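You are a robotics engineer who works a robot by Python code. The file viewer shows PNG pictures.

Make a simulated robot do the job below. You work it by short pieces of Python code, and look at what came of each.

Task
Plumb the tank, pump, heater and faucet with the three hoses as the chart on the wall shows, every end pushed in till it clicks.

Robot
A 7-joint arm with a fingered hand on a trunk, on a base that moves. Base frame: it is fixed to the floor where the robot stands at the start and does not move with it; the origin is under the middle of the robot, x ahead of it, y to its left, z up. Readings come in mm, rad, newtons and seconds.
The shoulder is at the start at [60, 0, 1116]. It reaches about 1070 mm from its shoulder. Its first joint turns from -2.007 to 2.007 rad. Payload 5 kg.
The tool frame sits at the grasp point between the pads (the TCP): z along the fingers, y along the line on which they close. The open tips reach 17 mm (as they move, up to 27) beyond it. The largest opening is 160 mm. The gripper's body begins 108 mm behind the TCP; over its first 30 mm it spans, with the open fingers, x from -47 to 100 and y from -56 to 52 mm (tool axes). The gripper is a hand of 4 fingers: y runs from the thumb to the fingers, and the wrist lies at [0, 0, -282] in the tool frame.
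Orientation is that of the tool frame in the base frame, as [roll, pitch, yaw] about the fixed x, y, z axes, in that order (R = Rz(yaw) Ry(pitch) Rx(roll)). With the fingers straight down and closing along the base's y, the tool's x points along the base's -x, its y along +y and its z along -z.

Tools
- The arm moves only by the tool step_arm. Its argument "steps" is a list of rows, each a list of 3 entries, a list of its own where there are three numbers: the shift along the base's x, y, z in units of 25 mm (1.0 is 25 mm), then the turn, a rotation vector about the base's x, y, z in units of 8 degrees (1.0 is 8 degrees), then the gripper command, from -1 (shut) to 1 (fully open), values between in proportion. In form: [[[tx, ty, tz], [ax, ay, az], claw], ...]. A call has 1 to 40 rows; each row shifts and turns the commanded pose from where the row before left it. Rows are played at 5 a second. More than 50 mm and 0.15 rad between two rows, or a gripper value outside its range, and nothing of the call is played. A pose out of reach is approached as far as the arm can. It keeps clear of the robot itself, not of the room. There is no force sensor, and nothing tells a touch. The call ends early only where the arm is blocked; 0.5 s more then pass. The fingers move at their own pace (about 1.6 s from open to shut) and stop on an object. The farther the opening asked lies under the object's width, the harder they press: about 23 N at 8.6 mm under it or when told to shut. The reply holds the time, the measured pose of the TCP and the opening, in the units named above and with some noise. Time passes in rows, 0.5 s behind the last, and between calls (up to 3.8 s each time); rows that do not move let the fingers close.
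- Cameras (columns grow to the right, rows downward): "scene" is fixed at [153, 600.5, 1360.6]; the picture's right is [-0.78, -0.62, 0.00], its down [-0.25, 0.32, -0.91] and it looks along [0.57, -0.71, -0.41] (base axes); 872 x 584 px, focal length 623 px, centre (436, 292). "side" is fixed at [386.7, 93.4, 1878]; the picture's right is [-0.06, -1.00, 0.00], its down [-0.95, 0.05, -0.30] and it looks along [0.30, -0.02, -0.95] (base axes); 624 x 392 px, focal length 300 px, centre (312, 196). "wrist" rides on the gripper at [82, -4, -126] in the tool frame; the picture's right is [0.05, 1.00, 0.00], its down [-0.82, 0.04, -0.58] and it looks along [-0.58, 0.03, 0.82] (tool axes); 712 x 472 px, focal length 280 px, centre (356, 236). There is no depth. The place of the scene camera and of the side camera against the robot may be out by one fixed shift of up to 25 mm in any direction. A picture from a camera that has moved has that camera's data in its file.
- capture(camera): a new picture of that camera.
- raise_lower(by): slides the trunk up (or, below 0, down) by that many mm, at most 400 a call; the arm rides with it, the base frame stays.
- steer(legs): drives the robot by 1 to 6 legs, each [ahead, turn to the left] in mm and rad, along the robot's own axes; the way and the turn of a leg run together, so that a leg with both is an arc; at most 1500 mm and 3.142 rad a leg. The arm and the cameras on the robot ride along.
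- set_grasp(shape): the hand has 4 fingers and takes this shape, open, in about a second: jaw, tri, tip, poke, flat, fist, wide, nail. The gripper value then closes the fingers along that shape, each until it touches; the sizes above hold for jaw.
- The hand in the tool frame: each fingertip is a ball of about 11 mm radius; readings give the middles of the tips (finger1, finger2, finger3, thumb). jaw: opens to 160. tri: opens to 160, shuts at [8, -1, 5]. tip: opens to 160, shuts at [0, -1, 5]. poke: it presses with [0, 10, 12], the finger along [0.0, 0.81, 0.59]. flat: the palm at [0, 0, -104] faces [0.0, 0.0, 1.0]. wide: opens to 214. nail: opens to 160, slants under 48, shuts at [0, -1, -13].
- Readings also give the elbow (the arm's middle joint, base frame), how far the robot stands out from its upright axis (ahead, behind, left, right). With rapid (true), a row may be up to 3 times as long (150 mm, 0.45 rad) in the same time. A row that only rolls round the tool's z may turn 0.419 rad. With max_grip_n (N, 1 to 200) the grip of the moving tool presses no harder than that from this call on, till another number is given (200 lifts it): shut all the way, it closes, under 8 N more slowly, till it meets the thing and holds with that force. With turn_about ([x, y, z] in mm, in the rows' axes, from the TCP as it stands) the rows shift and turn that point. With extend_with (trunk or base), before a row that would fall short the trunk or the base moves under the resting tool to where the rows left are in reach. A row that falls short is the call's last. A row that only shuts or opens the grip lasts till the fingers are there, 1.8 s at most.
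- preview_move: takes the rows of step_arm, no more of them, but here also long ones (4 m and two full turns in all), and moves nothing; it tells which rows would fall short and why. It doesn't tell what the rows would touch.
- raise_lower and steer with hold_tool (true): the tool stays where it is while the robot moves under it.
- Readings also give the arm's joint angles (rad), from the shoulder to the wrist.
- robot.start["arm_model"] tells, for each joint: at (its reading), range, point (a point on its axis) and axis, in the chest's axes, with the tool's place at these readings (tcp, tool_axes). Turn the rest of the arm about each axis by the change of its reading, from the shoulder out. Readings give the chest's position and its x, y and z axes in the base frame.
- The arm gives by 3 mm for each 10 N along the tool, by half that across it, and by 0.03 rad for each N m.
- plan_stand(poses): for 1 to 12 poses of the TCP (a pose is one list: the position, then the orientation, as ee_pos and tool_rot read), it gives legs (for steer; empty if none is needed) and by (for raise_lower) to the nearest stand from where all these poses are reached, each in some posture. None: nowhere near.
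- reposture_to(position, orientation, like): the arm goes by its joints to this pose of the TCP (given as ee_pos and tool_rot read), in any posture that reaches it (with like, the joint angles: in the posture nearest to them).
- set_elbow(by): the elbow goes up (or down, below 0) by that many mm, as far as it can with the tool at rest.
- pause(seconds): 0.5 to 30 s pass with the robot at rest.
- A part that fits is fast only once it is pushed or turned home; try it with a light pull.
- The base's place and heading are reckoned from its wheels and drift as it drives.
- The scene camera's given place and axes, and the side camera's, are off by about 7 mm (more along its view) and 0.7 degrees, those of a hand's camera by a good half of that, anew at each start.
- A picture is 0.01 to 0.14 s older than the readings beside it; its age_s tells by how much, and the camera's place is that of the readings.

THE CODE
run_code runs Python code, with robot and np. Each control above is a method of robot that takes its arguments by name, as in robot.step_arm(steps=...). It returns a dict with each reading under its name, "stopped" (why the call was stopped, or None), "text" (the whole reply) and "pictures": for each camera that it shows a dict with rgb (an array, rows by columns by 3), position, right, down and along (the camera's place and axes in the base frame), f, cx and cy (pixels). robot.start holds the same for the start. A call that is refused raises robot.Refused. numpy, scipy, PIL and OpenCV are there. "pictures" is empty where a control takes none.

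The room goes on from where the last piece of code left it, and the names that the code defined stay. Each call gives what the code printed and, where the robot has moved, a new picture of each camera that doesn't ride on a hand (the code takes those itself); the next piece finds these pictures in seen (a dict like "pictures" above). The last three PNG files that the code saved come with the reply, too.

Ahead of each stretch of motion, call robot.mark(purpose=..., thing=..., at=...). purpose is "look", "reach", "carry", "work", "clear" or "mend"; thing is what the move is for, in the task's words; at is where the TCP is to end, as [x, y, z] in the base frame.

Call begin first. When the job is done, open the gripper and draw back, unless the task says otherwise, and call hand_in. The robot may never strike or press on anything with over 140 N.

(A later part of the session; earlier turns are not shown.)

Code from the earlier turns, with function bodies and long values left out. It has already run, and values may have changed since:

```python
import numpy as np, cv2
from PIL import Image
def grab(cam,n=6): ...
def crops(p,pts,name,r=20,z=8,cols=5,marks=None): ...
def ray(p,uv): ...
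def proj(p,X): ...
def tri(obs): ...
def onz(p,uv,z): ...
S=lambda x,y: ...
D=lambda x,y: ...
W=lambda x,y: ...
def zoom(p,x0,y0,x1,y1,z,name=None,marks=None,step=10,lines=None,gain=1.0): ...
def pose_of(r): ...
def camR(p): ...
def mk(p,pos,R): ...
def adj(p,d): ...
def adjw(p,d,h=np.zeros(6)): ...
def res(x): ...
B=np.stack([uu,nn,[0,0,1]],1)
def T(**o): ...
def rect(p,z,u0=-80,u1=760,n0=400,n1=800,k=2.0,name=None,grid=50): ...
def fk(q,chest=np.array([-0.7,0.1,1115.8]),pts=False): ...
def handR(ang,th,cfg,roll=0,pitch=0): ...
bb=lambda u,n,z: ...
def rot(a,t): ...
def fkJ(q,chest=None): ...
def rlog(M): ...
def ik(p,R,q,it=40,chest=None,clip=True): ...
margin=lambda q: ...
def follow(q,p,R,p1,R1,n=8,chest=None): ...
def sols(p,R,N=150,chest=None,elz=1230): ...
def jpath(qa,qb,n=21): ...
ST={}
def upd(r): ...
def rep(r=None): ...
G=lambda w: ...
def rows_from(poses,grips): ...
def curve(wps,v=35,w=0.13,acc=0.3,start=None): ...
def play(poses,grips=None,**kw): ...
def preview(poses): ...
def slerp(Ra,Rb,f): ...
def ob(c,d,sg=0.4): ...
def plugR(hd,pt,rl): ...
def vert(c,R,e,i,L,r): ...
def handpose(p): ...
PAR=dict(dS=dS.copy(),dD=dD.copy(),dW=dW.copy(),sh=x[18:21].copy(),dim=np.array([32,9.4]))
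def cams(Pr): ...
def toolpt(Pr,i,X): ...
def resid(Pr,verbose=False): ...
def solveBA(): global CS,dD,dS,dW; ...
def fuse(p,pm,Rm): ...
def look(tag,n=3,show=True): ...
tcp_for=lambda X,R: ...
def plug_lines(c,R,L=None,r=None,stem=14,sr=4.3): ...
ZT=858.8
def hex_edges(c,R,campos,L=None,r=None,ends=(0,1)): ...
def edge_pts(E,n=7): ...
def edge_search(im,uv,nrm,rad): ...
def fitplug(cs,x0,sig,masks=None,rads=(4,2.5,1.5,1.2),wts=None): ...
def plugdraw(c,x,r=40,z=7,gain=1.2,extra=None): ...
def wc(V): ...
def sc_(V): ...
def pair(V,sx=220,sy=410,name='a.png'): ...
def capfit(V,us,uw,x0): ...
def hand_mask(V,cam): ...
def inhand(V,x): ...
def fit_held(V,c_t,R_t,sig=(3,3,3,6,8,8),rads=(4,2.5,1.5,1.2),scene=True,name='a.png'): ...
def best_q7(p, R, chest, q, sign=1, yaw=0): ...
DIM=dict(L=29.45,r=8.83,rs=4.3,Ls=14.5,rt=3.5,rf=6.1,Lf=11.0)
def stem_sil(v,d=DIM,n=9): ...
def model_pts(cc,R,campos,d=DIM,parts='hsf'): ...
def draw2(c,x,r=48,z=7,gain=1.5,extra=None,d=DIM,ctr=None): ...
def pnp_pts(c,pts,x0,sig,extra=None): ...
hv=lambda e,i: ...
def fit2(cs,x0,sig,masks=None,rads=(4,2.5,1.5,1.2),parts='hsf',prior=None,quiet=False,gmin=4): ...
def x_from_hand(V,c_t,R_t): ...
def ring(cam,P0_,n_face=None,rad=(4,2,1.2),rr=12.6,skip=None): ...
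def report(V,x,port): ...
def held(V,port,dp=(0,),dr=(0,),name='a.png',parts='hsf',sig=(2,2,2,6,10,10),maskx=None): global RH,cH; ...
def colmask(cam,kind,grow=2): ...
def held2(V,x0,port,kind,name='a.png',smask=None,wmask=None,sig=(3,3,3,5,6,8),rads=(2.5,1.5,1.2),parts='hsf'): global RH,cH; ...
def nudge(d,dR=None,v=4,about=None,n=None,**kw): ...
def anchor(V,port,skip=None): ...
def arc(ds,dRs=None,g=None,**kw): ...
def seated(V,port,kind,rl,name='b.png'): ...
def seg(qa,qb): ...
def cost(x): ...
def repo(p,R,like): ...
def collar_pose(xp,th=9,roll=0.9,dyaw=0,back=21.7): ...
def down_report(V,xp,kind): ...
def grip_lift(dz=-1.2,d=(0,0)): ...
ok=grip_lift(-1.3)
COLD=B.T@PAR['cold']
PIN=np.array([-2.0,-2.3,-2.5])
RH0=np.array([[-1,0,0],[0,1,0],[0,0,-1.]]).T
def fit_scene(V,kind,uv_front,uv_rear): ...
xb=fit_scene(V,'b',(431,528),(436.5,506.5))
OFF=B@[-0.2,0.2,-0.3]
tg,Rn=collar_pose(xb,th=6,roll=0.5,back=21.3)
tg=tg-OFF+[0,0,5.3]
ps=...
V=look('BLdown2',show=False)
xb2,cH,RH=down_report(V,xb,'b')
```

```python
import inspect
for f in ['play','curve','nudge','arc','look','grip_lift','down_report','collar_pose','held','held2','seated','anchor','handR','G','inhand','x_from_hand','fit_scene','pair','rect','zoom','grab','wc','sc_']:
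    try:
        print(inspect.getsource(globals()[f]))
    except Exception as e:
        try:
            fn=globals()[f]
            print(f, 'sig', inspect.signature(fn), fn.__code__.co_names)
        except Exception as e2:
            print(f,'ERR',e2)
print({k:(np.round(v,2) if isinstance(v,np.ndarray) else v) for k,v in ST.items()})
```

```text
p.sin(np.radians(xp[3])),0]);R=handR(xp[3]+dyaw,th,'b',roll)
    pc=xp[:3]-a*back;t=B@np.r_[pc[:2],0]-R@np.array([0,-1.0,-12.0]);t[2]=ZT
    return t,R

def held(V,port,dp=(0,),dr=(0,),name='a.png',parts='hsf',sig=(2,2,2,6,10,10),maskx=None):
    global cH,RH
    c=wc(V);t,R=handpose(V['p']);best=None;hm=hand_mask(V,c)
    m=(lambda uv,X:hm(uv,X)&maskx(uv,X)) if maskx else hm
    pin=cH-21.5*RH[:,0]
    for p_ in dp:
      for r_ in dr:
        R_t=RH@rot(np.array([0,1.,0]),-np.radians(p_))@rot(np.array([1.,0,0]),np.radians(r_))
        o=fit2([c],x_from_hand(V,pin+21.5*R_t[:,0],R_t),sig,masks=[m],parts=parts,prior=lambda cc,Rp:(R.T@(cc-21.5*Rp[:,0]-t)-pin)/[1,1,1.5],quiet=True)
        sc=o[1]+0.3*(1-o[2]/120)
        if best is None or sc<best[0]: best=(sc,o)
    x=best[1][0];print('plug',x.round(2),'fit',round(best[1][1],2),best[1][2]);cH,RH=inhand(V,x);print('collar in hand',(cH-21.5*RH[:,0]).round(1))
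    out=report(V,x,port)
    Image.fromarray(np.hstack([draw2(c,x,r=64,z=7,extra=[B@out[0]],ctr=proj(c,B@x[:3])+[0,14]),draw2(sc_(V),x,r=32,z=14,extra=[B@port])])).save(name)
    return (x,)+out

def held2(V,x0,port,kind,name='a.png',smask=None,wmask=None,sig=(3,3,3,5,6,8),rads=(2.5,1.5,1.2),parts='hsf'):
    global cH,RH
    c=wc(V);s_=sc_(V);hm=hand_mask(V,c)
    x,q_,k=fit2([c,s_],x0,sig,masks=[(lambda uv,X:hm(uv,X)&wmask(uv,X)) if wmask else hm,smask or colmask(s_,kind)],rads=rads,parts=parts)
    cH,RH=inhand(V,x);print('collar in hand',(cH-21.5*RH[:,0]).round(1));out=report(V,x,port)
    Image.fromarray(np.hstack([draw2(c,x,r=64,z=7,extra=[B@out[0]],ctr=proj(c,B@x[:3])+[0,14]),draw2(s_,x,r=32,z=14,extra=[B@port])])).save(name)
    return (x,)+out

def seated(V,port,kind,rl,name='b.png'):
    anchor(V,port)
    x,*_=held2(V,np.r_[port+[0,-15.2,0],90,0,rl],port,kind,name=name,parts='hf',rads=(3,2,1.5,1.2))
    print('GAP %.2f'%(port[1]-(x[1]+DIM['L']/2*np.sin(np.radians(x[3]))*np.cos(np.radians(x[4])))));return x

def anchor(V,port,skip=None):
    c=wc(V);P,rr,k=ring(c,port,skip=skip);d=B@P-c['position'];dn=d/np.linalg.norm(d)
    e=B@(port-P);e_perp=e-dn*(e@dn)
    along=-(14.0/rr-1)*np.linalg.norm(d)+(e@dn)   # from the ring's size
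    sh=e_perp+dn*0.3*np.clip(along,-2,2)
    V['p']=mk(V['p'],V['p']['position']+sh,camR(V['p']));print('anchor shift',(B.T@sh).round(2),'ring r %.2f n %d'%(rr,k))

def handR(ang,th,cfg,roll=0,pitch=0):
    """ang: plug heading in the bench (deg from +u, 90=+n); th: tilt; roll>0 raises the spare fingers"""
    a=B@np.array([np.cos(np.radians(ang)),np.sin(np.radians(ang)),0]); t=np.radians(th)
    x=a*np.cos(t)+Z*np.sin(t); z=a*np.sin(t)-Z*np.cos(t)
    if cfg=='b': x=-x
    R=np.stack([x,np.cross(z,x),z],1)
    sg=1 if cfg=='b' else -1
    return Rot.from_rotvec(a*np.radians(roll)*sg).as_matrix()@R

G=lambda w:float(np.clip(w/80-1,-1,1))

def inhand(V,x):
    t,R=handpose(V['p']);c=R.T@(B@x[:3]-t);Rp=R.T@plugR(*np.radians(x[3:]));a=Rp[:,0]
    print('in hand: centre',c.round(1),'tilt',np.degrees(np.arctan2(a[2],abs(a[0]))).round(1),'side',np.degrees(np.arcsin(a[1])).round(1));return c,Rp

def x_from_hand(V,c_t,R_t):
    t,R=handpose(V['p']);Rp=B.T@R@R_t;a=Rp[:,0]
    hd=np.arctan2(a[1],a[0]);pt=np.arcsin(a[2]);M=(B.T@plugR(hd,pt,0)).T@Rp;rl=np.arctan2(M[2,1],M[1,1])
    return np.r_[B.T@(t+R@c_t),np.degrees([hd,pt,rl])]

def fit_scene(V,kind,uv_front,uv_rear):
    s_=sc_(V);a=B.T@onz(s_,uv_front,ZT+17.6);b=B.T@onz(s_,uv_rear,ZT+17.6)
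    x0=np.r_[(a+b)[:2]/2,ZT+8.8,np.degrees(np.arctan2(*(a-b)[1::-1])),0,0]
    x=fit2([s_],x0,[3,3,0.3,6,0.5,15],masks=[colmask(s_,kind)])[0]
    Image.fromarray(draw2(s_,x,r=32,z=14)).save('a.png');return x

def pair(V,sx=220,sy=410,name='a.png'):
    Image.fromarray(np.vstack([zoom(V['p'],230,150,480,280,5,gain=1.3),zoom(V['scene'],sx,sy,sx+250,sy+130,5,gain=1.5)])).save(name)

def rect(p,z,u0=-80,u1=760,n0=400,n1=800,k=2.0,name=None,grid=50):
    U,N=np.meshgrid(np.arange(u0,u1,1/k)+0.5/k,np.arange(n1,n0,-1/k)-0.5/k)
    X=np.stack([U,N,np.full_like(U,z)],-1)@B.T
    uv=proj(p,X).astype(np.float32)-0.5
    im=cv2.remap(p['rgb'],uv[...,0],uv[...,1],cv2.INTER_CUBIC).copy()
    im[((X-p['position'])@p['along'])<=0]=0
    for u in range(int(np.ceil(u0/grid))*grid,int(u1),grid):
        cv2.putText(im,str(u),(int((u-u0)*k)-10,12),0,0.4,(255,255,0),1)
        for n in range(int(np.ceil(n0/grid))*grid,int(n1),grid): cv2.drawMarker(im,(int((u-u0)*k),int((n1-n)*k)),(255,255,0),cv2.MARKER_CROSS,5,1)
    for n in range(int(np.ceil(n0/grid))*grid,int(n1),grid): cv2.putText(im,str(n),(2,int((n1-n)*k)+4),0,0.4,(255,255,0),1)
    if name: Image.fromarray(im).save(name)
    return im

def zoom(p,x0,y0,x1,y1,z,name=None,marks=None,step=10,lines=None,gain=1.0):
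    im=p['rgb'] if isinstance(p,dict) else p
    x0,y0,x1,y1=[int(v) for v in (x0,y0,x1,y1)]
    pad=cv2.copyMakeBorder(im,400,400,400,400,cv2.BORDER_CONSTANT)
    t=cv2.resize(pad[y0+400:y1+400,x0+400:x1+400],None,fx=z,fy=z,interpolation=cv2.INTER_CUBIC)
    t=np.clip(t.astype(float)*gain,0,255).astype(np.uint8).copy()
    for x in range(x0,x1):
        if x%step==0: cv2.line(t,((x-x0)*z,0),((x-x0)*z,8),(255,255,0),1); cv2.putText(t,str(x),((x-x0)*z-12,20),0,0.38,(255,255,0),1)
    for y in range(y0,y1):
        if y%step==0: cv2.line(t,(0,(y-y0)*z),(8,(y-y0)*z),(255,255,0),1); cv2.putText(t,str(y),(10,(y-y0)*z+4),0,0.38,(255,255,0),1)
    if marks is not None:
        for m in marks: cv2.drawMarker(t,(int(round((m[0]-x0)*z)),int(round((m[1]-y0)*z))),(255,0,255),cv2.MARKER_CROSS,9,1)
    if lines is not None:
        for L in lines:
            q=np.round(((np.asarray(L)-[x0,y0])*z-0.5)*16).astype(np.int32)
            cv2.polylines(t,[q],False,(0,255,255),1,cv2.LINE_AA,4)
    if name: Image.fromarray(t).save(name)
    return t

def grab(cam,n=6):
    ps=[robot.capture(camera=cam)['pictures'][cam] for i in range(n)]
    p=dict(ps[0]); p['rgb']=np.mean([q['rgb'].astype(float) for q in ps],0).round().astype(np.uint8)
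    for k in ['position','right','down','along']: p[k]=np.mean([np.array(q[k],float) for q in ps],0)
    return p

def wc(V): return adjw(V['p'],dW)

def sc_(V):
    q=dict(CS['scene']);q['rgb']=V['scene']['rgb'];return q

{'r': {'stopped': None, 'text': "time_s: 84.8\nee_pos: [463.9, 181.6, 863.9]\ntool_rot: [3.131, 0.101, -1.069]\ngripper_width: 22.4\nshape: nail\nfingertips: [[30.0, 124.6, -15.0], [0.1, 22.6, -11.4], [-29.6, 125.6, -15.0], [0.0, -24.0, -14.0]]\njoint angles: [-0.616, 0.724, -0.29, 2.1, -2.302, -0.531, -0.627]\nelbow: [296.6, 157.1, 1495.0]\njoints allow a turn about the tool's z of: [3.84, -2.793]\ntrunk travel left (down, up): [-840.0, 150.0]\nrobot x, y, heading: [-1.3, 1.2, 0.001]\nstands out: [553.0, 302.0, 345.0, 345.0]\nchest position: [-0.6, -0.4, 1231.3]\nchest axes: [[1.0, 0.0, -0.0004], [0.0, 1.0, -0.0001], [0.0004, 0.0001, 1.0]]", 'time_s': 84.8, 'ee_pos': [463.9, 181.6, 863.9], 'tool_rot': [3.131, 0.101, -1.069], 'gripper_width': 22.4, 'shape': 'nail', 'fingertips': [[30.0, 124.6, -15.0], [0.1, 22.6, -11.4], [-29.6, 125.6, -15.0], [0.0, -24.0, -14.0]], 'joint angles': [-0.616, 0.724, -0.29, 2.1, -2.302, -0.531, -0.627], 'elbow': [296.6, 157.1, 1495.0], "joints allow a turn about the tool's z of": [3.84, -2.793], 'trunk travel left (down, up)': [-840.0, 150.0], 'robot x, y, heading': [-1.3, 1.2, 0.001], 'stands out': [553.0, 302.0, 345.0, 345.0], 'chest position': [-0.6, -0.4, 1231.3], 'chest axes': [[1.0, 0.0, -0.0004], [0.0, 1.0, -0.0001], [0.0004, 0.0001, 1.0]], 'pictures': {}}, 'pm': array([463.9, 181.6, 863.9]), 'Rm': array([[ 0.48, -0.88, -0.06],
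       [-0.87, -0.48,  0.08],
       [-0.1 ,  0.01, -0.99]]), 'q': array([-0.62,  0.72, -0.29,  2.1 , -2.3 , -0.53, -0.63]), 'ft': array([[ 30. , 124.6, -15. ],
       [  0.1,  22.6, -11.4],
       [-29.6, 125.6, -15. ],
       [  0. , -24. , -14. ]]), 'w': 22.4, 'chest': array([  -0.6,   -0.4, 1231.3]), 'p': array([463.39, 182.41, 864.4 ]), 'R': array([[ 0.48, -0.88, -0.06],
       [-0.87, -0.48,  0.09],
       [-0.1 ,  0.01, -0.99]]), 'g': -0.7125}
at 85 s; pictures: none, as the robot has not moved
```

```python
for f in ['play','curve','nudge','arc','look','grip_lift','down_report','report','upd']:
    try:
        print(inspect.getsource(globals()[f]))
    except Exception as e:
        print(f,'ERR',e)
V=look('x',False)
pair(V,100,380)
Image.fromarray(V['scene']['rgb']).save('b.png')
```

```text
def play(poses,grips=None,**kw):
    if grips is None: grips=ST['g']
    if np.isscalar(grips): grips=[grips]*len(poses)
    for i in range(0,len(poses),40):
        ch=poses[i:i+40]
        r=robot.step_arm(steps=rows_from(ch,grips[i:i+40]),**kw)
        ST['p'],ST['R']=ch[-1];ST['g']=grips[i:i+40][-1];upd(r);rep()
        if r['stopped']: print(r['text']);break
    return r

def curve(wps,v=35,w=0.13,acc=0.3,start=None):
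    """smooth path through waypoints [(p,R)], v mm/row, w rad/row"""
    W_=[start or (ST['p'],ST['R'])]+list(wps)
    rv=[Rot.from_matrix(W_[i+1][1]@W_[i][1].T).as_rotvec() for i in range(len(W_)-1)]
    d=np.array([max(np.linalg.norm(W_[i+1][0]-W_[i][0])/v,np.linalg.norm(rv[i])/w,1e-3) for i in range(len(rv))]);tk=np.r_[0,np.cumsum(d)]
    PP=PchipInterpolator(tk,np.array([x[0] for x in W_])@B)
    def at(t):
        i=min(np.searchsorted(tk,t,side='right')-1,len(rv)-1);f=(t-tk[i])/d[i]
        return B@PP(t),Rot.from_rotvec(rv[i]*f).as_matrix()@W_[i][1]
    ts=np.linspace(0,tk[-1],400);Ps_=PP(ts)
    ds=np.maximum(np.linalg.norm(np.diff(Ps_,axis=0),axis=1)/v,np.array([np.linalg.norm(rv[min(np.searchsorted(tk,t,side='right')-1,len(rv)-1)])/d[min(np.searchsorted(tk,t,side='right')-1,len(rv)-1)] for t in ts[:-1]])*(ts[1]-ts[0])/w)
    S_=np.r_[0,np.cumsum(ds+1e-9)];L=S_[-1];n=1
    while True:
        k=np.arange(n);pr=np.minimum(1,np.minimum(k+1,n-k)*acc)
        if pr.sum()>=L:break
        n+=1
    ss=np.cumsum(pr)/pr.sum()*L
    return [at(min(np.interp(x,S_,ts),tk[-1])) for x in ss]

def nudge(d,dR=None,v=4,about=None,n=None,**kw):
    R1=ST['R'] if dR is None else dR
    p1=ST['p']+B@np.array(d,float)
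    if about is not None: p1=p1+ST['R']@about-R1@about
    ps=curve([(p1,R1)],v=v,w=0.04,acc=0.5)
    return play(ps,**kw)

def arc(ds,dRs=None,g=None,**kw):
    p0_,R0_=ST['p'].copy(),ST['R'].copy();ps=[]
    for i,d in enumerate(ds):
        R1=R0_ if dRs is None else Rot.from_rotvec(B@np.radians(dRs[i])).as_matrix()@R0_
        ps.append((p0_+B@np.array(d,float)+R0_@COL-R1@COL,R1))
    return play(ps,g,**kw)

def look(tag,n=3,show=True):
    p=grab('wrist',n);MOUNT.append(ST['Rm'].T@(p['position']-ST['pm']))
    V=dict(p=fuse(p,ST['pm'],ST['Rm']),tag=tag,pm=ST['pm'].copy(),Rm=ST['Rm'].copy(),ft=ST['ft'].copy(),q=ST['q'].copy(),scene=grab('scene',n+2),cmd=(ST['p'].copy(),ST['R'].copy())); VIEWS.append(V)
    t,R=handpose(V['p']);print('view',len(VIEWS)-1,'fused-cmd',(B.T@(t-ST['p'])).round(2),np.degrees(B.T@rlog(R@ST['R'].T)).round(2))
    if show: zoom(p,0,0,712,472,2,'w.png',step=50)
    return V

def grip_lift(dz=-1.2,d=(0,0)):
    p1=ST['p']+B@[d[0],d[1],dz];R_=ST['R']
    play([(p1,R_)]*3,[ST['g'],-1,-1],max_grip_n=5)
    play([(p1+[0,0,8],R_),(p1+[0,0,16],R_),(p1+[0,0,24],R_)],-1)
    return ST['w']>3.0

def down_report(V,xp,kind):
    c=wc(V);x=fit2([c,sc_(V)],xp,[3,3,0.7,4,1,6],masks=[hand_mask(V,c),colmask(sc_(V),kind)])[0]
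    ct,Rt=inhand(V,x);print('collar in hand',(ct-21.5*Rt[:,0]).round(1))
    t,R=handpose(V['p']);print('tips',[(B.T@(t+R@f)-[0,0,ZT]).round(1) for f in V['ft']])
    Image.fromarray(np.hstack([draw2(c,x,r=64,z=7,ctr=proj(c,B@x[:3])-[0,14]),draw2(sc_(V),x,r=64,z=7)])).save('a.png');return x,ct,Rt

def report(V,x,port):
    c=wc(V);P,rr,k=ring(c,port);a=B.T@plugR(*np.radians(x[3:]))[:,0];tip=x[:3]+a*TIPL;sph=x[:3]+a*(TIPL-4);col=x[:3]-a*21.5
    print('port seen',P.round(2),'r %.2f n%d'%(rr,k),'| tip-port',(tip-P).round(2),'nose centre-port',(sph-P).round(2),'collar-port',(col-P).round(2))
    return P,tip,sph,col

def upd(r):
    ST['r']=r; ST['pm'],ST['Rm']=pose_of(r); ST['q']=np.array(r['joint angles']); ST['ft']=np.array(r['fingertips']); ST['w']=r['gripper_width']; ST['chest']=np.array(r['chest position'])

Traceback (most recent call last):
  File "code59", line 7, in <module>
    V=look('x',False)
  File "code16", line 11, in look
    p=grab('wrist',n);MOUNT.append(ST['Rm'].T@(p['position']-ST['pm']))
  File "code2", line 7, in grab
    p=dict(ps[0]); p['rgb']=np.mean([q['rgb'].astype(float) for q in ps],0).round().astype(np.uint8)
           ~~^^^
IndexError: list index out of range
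at 85 s; pictures: none, as the robot has not moved
```

```python
V=look('x',3,True)
pair(V,100,380)
Image.fromarray(V['scene']['rgb']).save('b.png')
print(cH,RH,cH-21.5*RH[:,0])
```

```text
view 29 fused-cmd [ 0.64  0.06 -0.8 ] [-0.14 -0.2   0.01]
[-21.406  -1.306  -1.857] [[-0.996 -0.005 -0.087]
 [-0.008  0.999  0.033]
 [ 0.087  0.033 -0.996]] [ 0.012 -1.145 -3.725]
at 85 s; pictures: w.png, a.png, b.png
```

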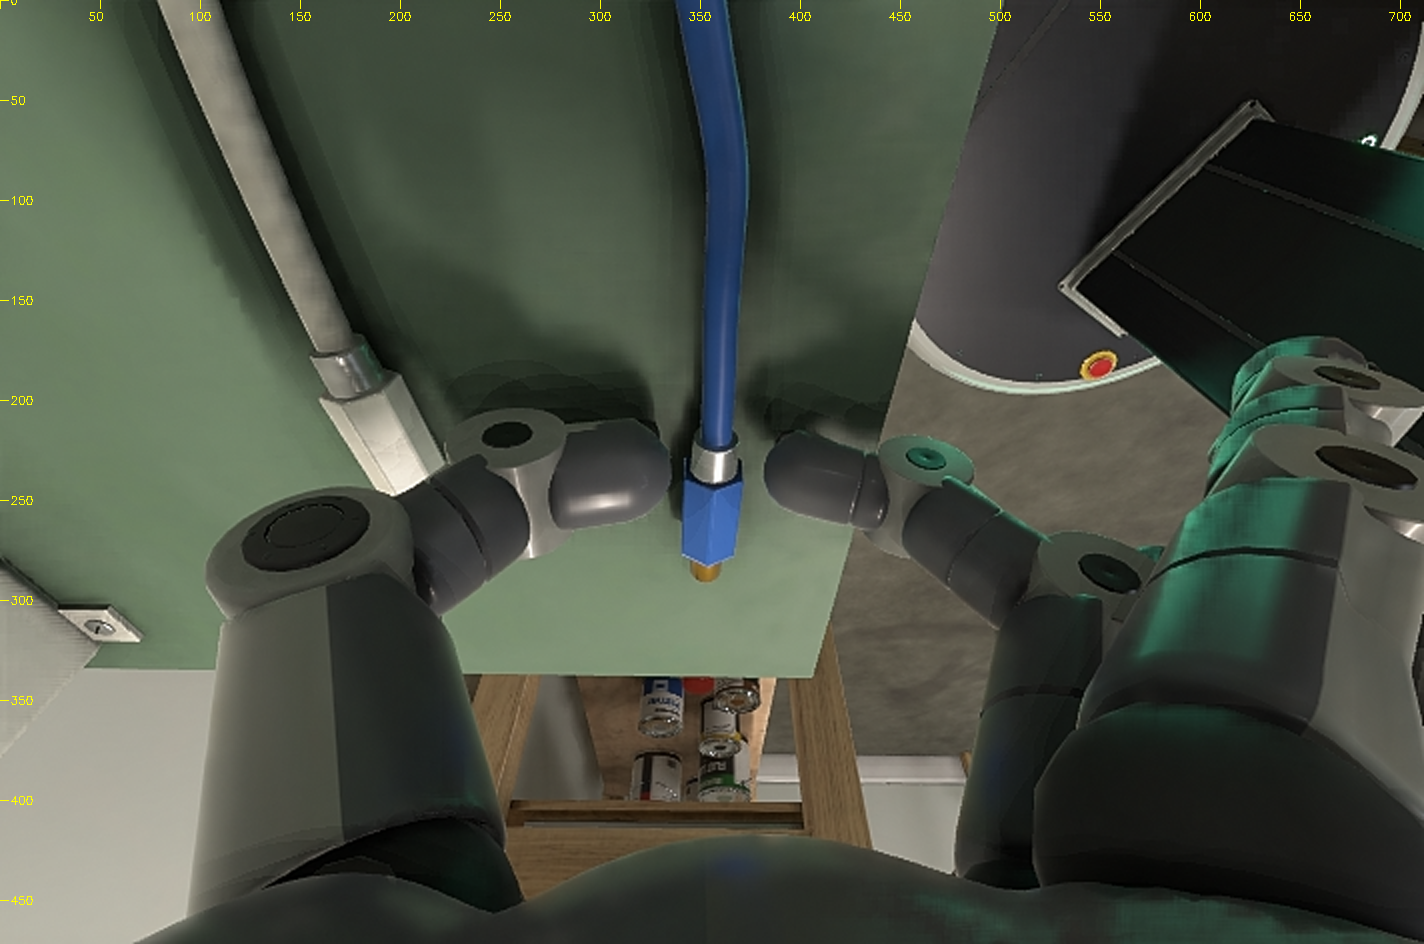

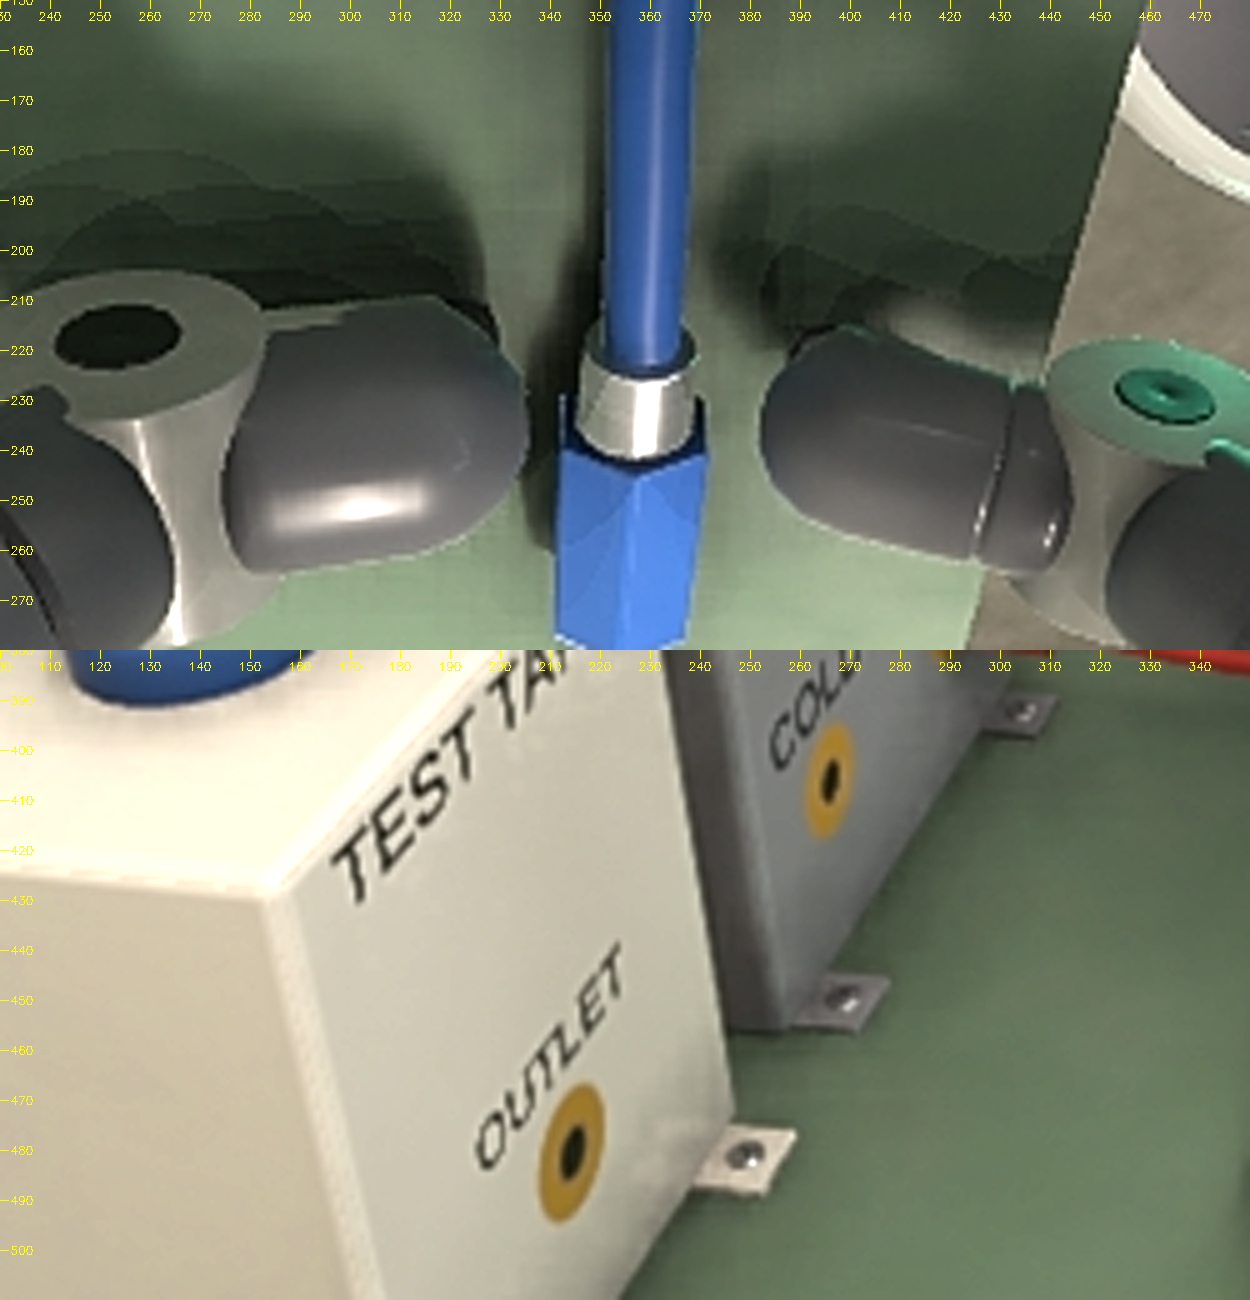

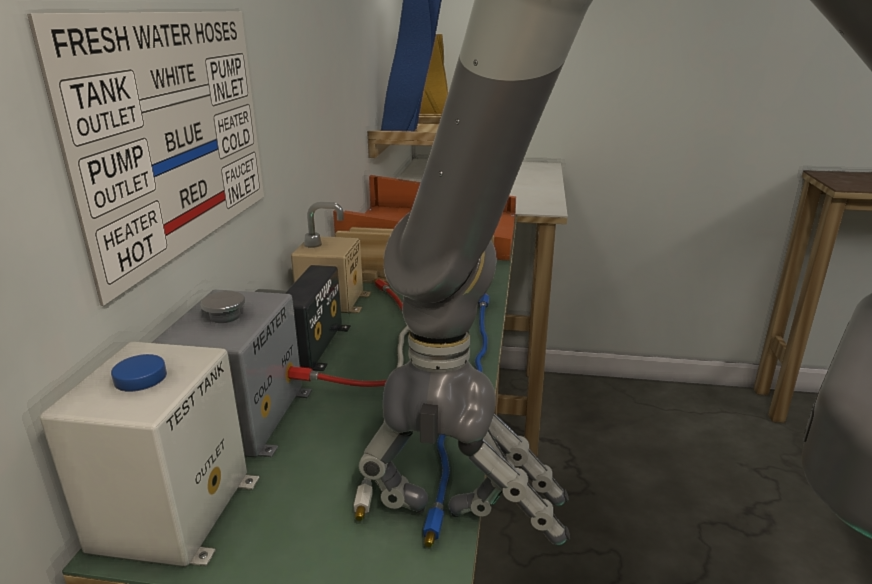

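```python
robot.mark(purpose='mend',thing='blue hose, left end',at=list(np.round(ST['p']+[0,0,24],1)))
p1=ST['p']+B@[0,0,-0.8];R_=ST['R']
play([(p1,R_)]*3,[ST['g'],-1,-1],max_grip_n=8)
print(ST['w'],ST['ft'])
play([(p1+[0,0,8],R_),(p1+[0,0,16],R_),(p1+[0,0,24],R_)],-1)
print(ST['w'],ST['ft'])
V=look('bl_lift2',3,False)
Image.fromarray(np.vstack([zoom(V['p'],230,150,480,300,5,gain=1.3),zoom(V['scene'],310,430,560,570,5,gain=1.5)])).save('a.png')
```

```text
t 86.6 stopped None bench [ 73.5 492.3 864. ] meas-cmd [-0.1 -0.3  0.4] rot(deg) [ 0.01 -0.16 -0.13] w 5.6
  q [-0.616, 0.726, -0.288, 2.1, -2.299, -0.527, -0.628] tips [[30.3, 109.4, -2.9], [0.5, 12.3, -12.6], [-29.7, 108.9, -3.1], [-0.5, -17.1, -13.8]] chest z 1231.3
5.6 [[ 30.3 109.4  -2.9]
 [  0.5  12.3 -12.6]
 [-29.7 108.9  -3.1]
 [ -0.5 -17.1 -13.8]]
t 87.6 stopped None bench [ 74.8 492.8 887.8] meas-cmd [1.2 0.2 0.2] rot(deg) [ 0.01 -0.16 -0.13] w 5.7
  q [-0.628, 0.668, -0.304, 2.114, -2.354, -0.569, -0.557] tips [[30.2, 97.8, 3.7], [0.5, 12.3, -12.6], [-30.4, 95.1, 4.2], [0.1, -17.7, -14.0]] chest z 1231.1
5.7 [[ 30.2  97.8   3.7]
 [  0.5  12.3 -12.6]
 [-30.4  95.1   4.2]
 [  0.1 -17.7 -14. ]]
view 30 fused-cmd [-0.07 -0.4   0.09] [-0.05 -0.15 -0.17]
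at 88 s; pictures: scene, side, a.png
```

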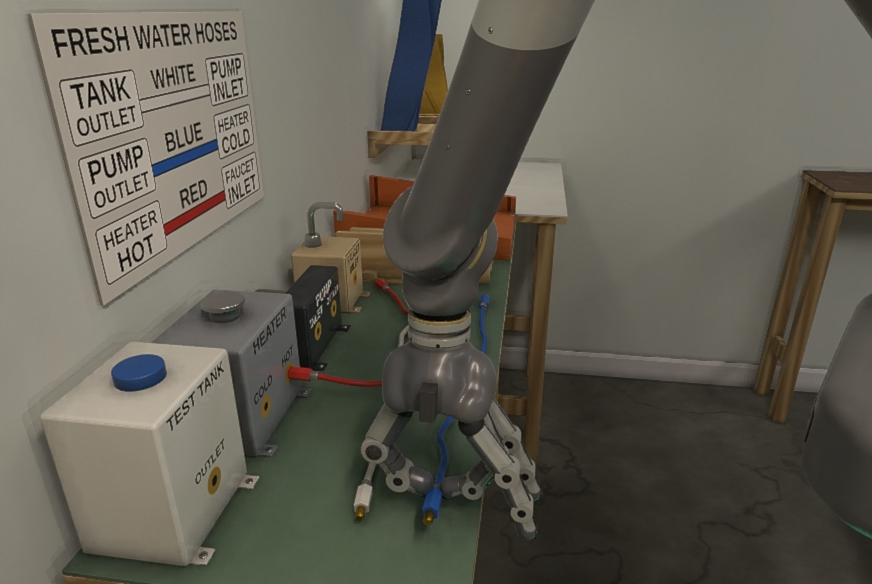

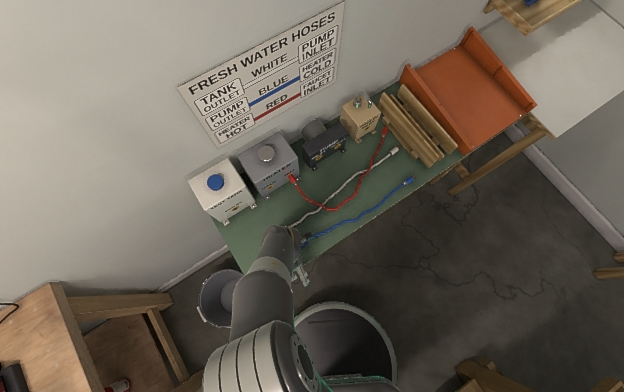

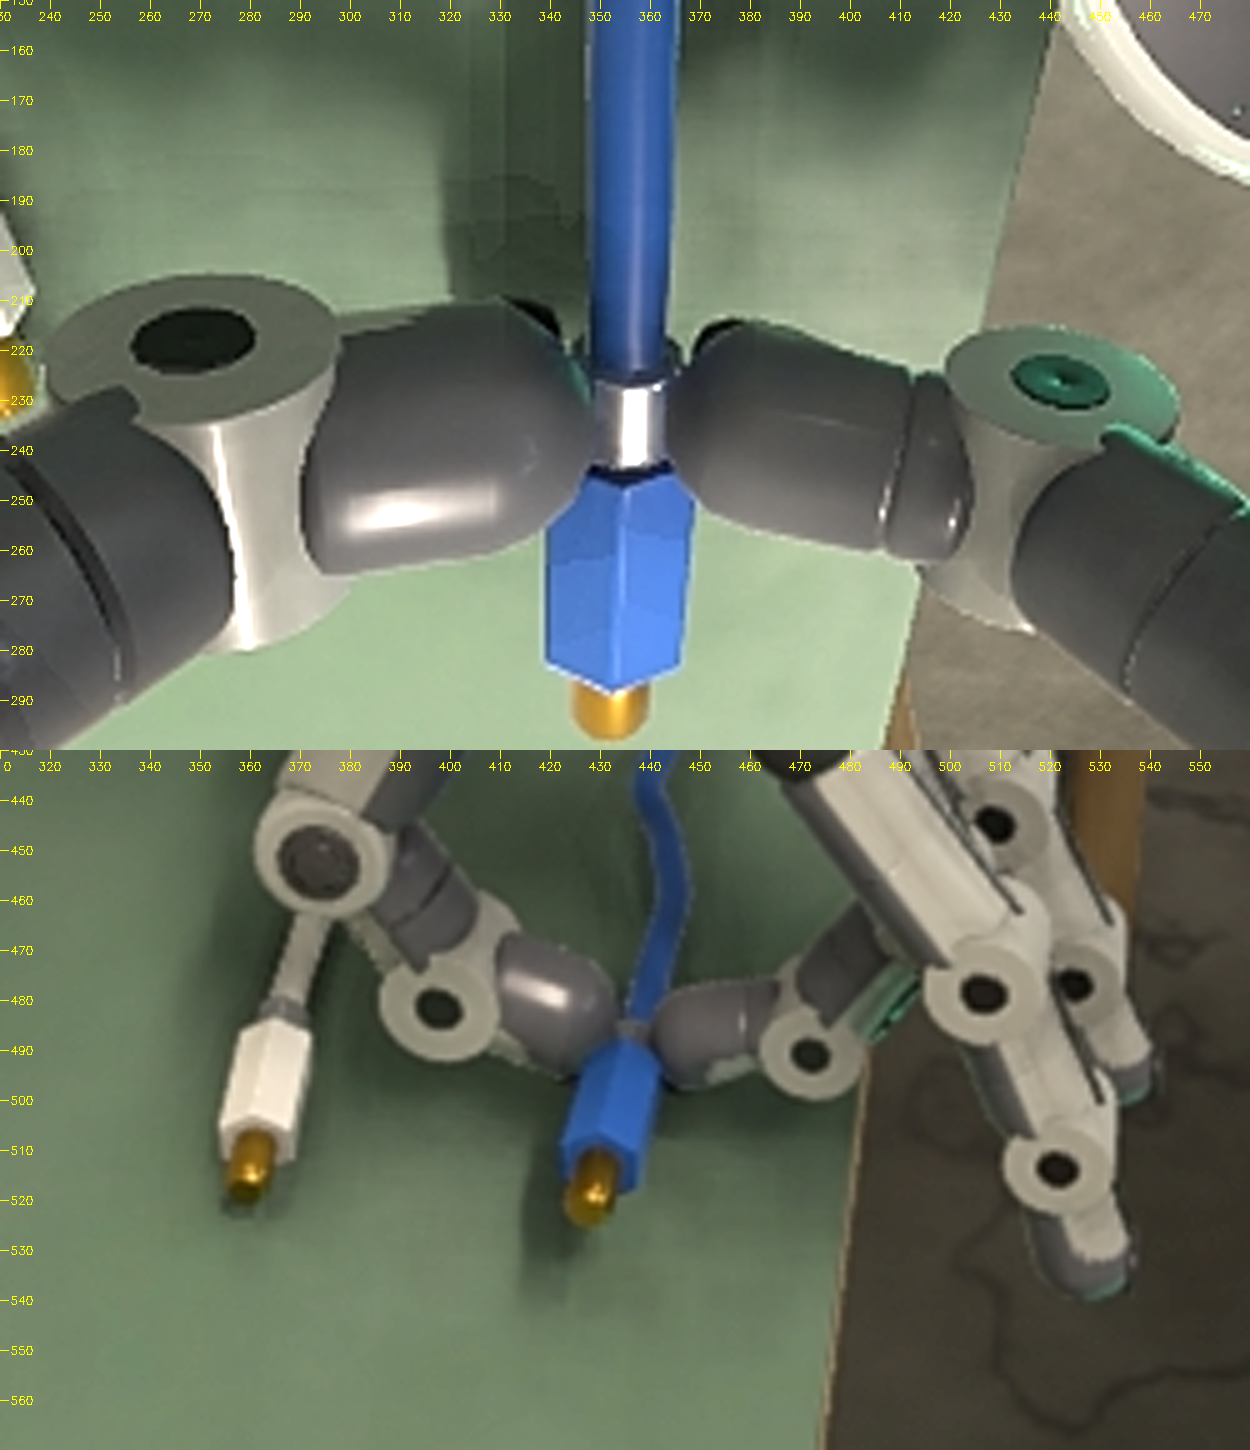

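```python
x,*_=held(V,COLD,dp=(0,6,12),dr=(0,),name='b.png')
COL=cH-21.5*RH[:,0]
def tcp_for(col_b,R): return B@np.array(col_b,float)-R@COL
R4=handR(90,8,'b',3)
wps=[(bb(88,503,903),handR(170,10,'b',1.5)),(bb(114,538,911),handR(148,13,'b',3)),(bb(153,602,908),handR(111,12,'b',3)),(tcp_for([COLD[0]+1,657,897],R4),R4)]
ps=curve(wps,v=16,w=0.10,acc=0.3)
print(len(ps));preview(ps)
```

```text
plug [ 53.43 494.72 894.93 178.92   7.89   2.12] fit 0.31 70
in hand: centre [-20.8  -2.   -5.2] tilt -2.0 side 0.3
collar in hand [ 0.7 -2.2 -4.4]
port seen [171.79 722.66 909.83] r 12.60 n0 | tip-port [-147.31 -227.4   -10.89] nose centre-port [-143.35 -227.48  -11.44] collar-port [ -97.08 -228.34  -17.85]
19
every row is in reach
fingertips at the last pose, as now bent (base frame): [[581.0, 252.0, 890.0], [648.0, 190.0, 905.0], [634.0, 278.0, 898.0], [663.0, 164.0, 906.0]]
at 88 s; pictures: scene, side, b.png
```

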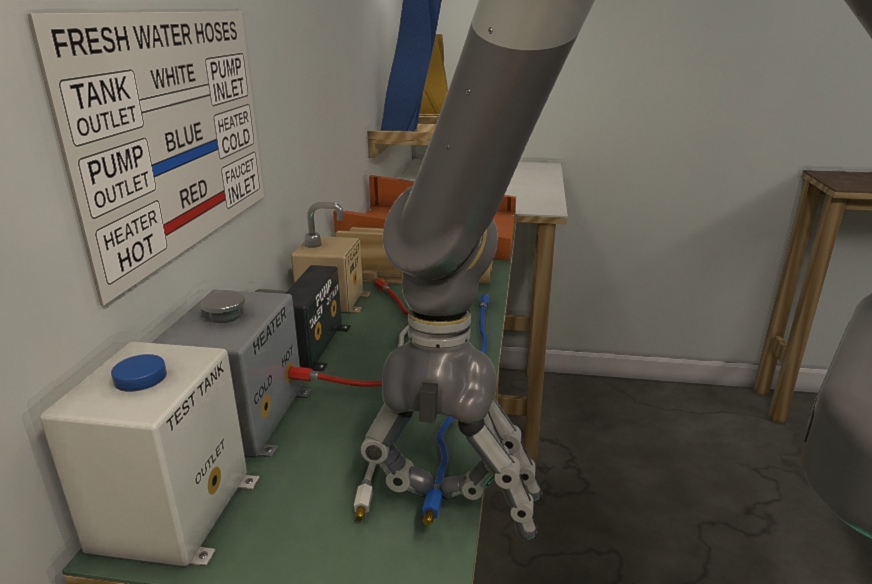

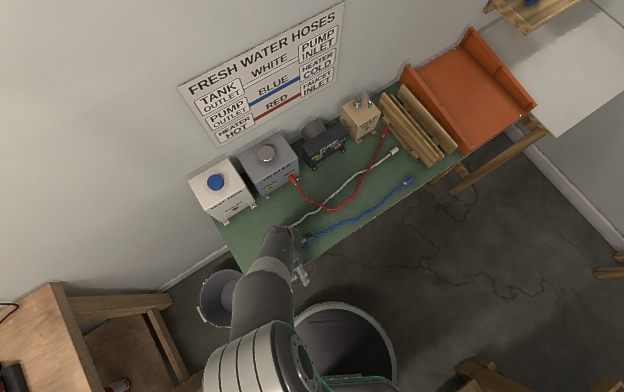

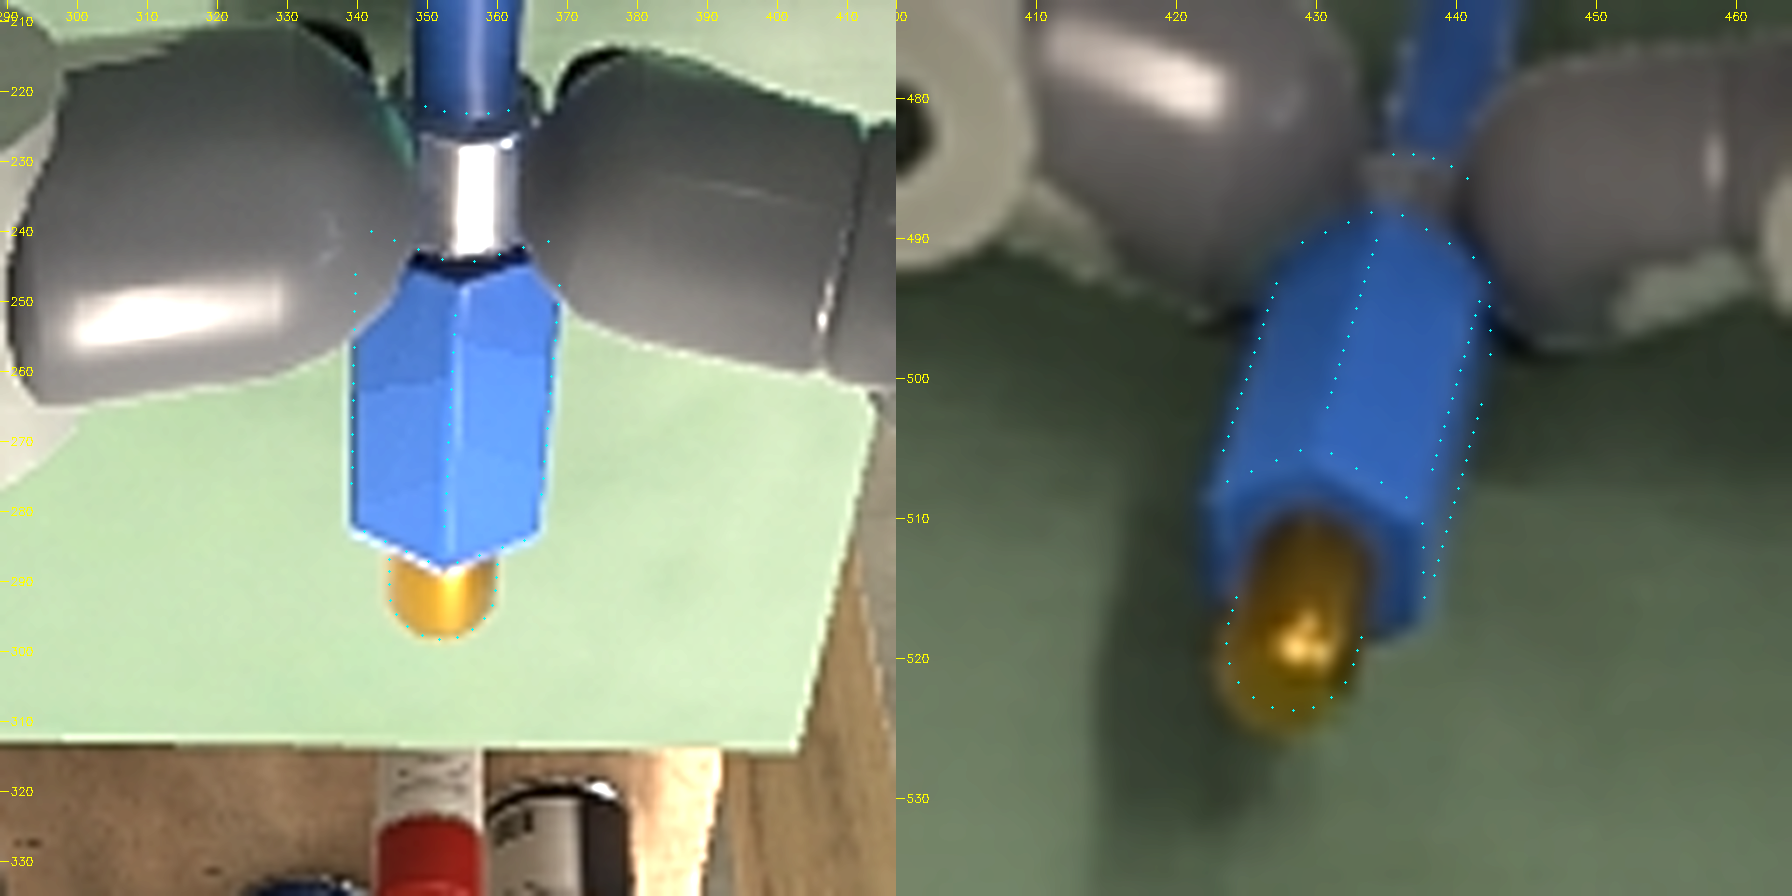

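```python
robot.mark(purpose='carry',thing='blue hose end to heater COLD',at=list(np.round(ps[-1][0],1)))
play(ps,-1)
V=look('bl_pre',3,True)
pair(V,190,340)
```

```text
t 91.7 stopped None bench [171.5 658.3 893.1] meas-cmd [1.1 0.  0.2] rot(deg) [ 0.09 -0.13  0.13] w 5.1
  q [-0.665, 0.939, -0.567, 1.639, -2.049, -0.822, 0.897] tips [[30.2, 97.8, 3.7], [0.5, 12.3, -12.6], [-29.7, 94.1, 3.6], [-0.3, -17.2, -13.2]] chest z 1231.1
view 31 fused-cmd [ 0.96 -0.16 -0.87] [ 0.12 -0.06  0.05]
at 92 s; pictures: scene, side, w.png, a.png
```

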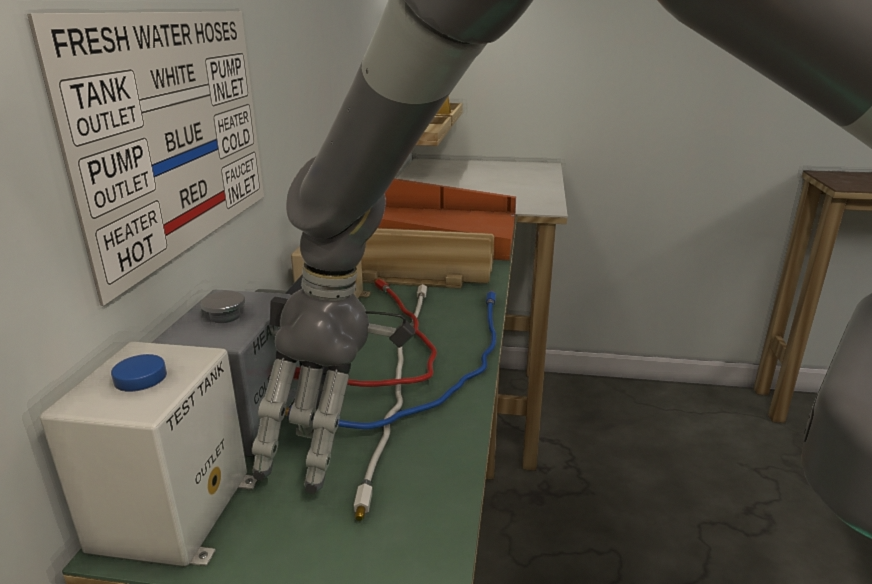

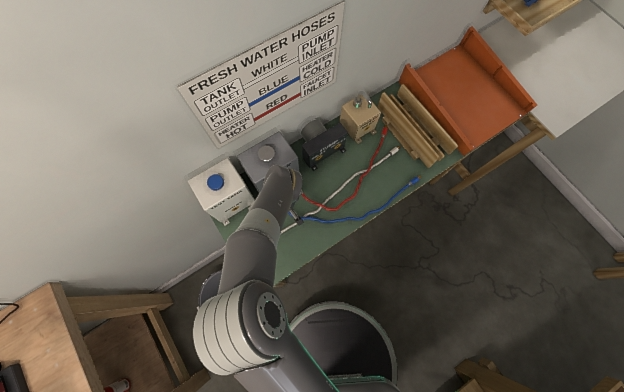

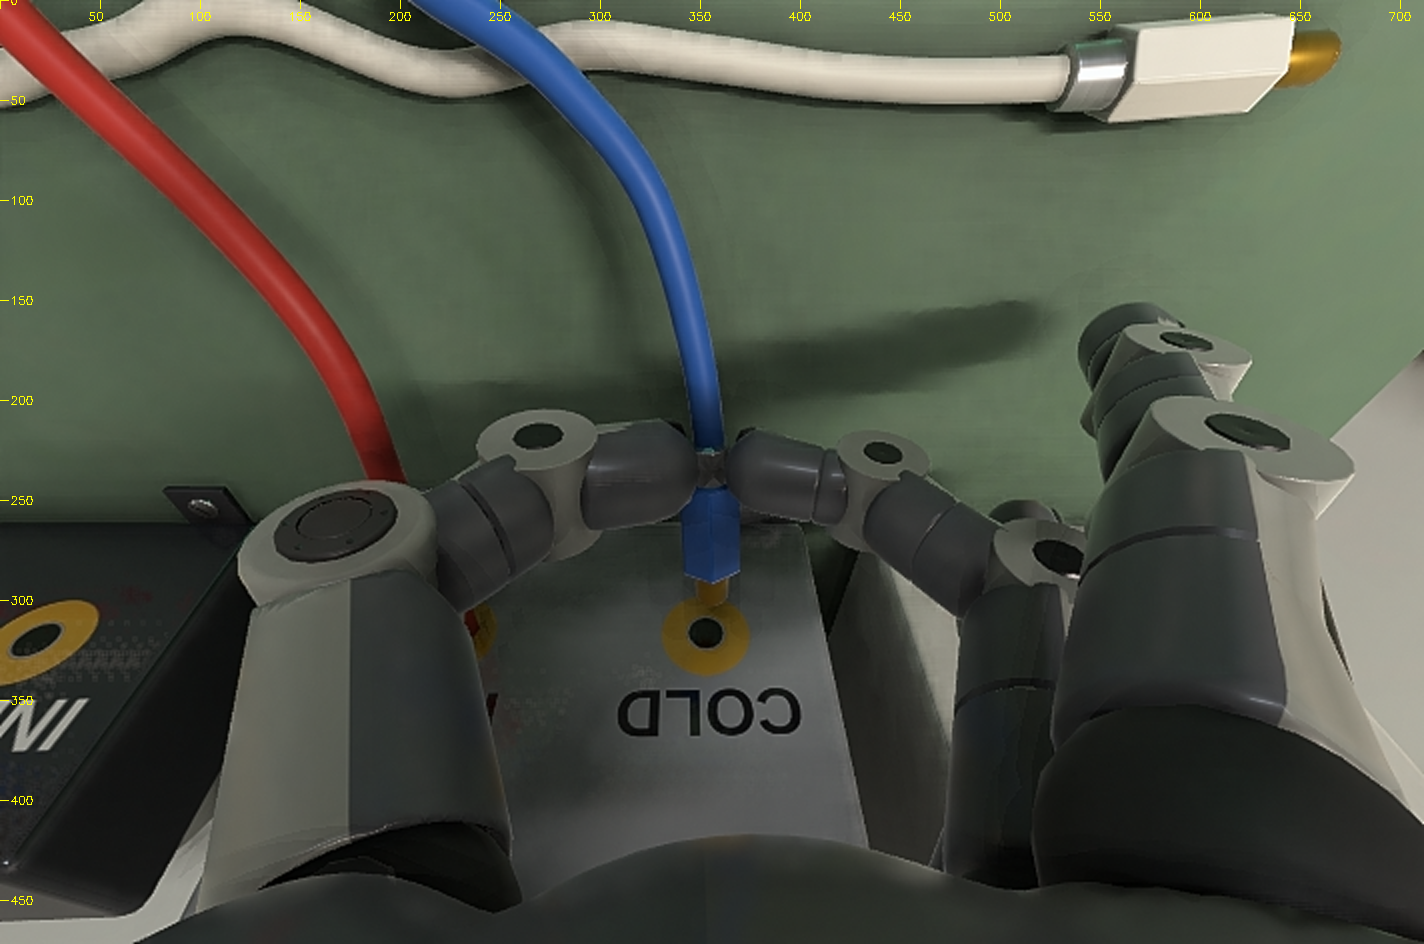

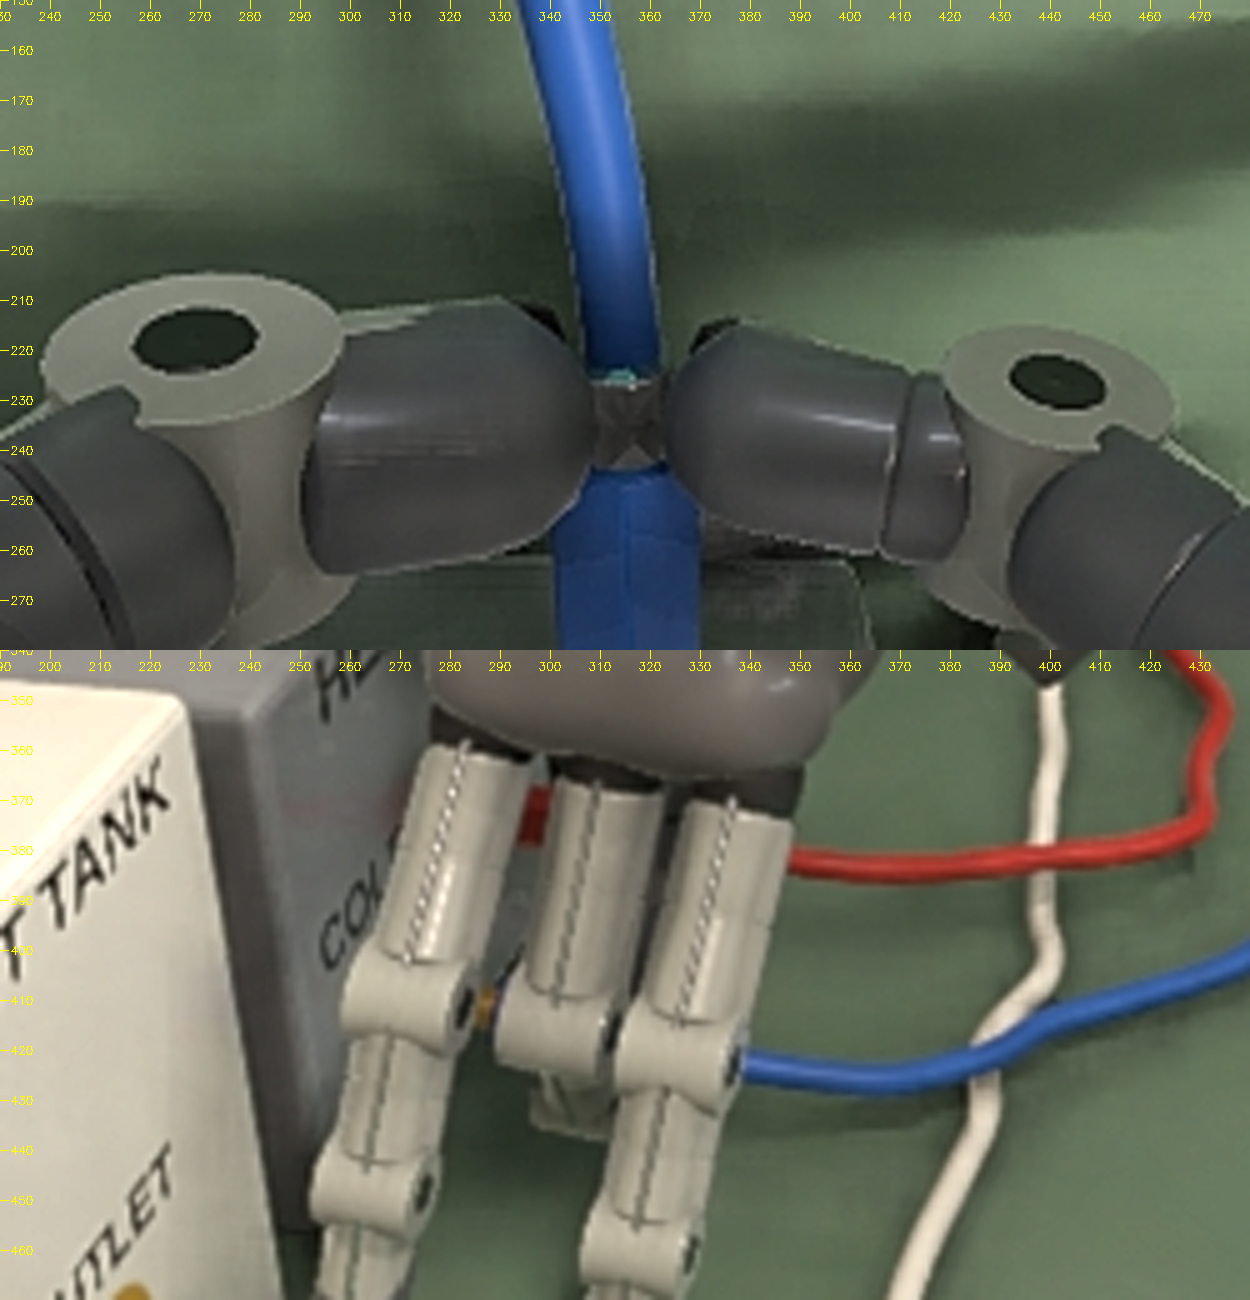

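```python
anchor(V,COLD)
x,P,tip,sph,col=held(V,COLD,dp=(0,4,8),dr=(0,),name='a.png')
```

```text
anchor shift [-0.93 -0.28 -0.3 ] ring r 13.97 n 42
plug [172.2  677.9  902.03  94.17  12.95  -1.85] fit 0.25 66
in hand: centre [-21.3  -1.3  -7.5] tilt -4.6 side 4.7
collar in hand [ 0.  -3.  -5.8]
port seen [171.79 722.66 909.83] r 13.99 n42 | tip-port [ -1.67 -16.35  -1.25] nose centre-port [ -1.38 -20.24  -2.15] collar-port [  1.93 -65.66 -12.62]
at 92 s; pictures: a.png
```

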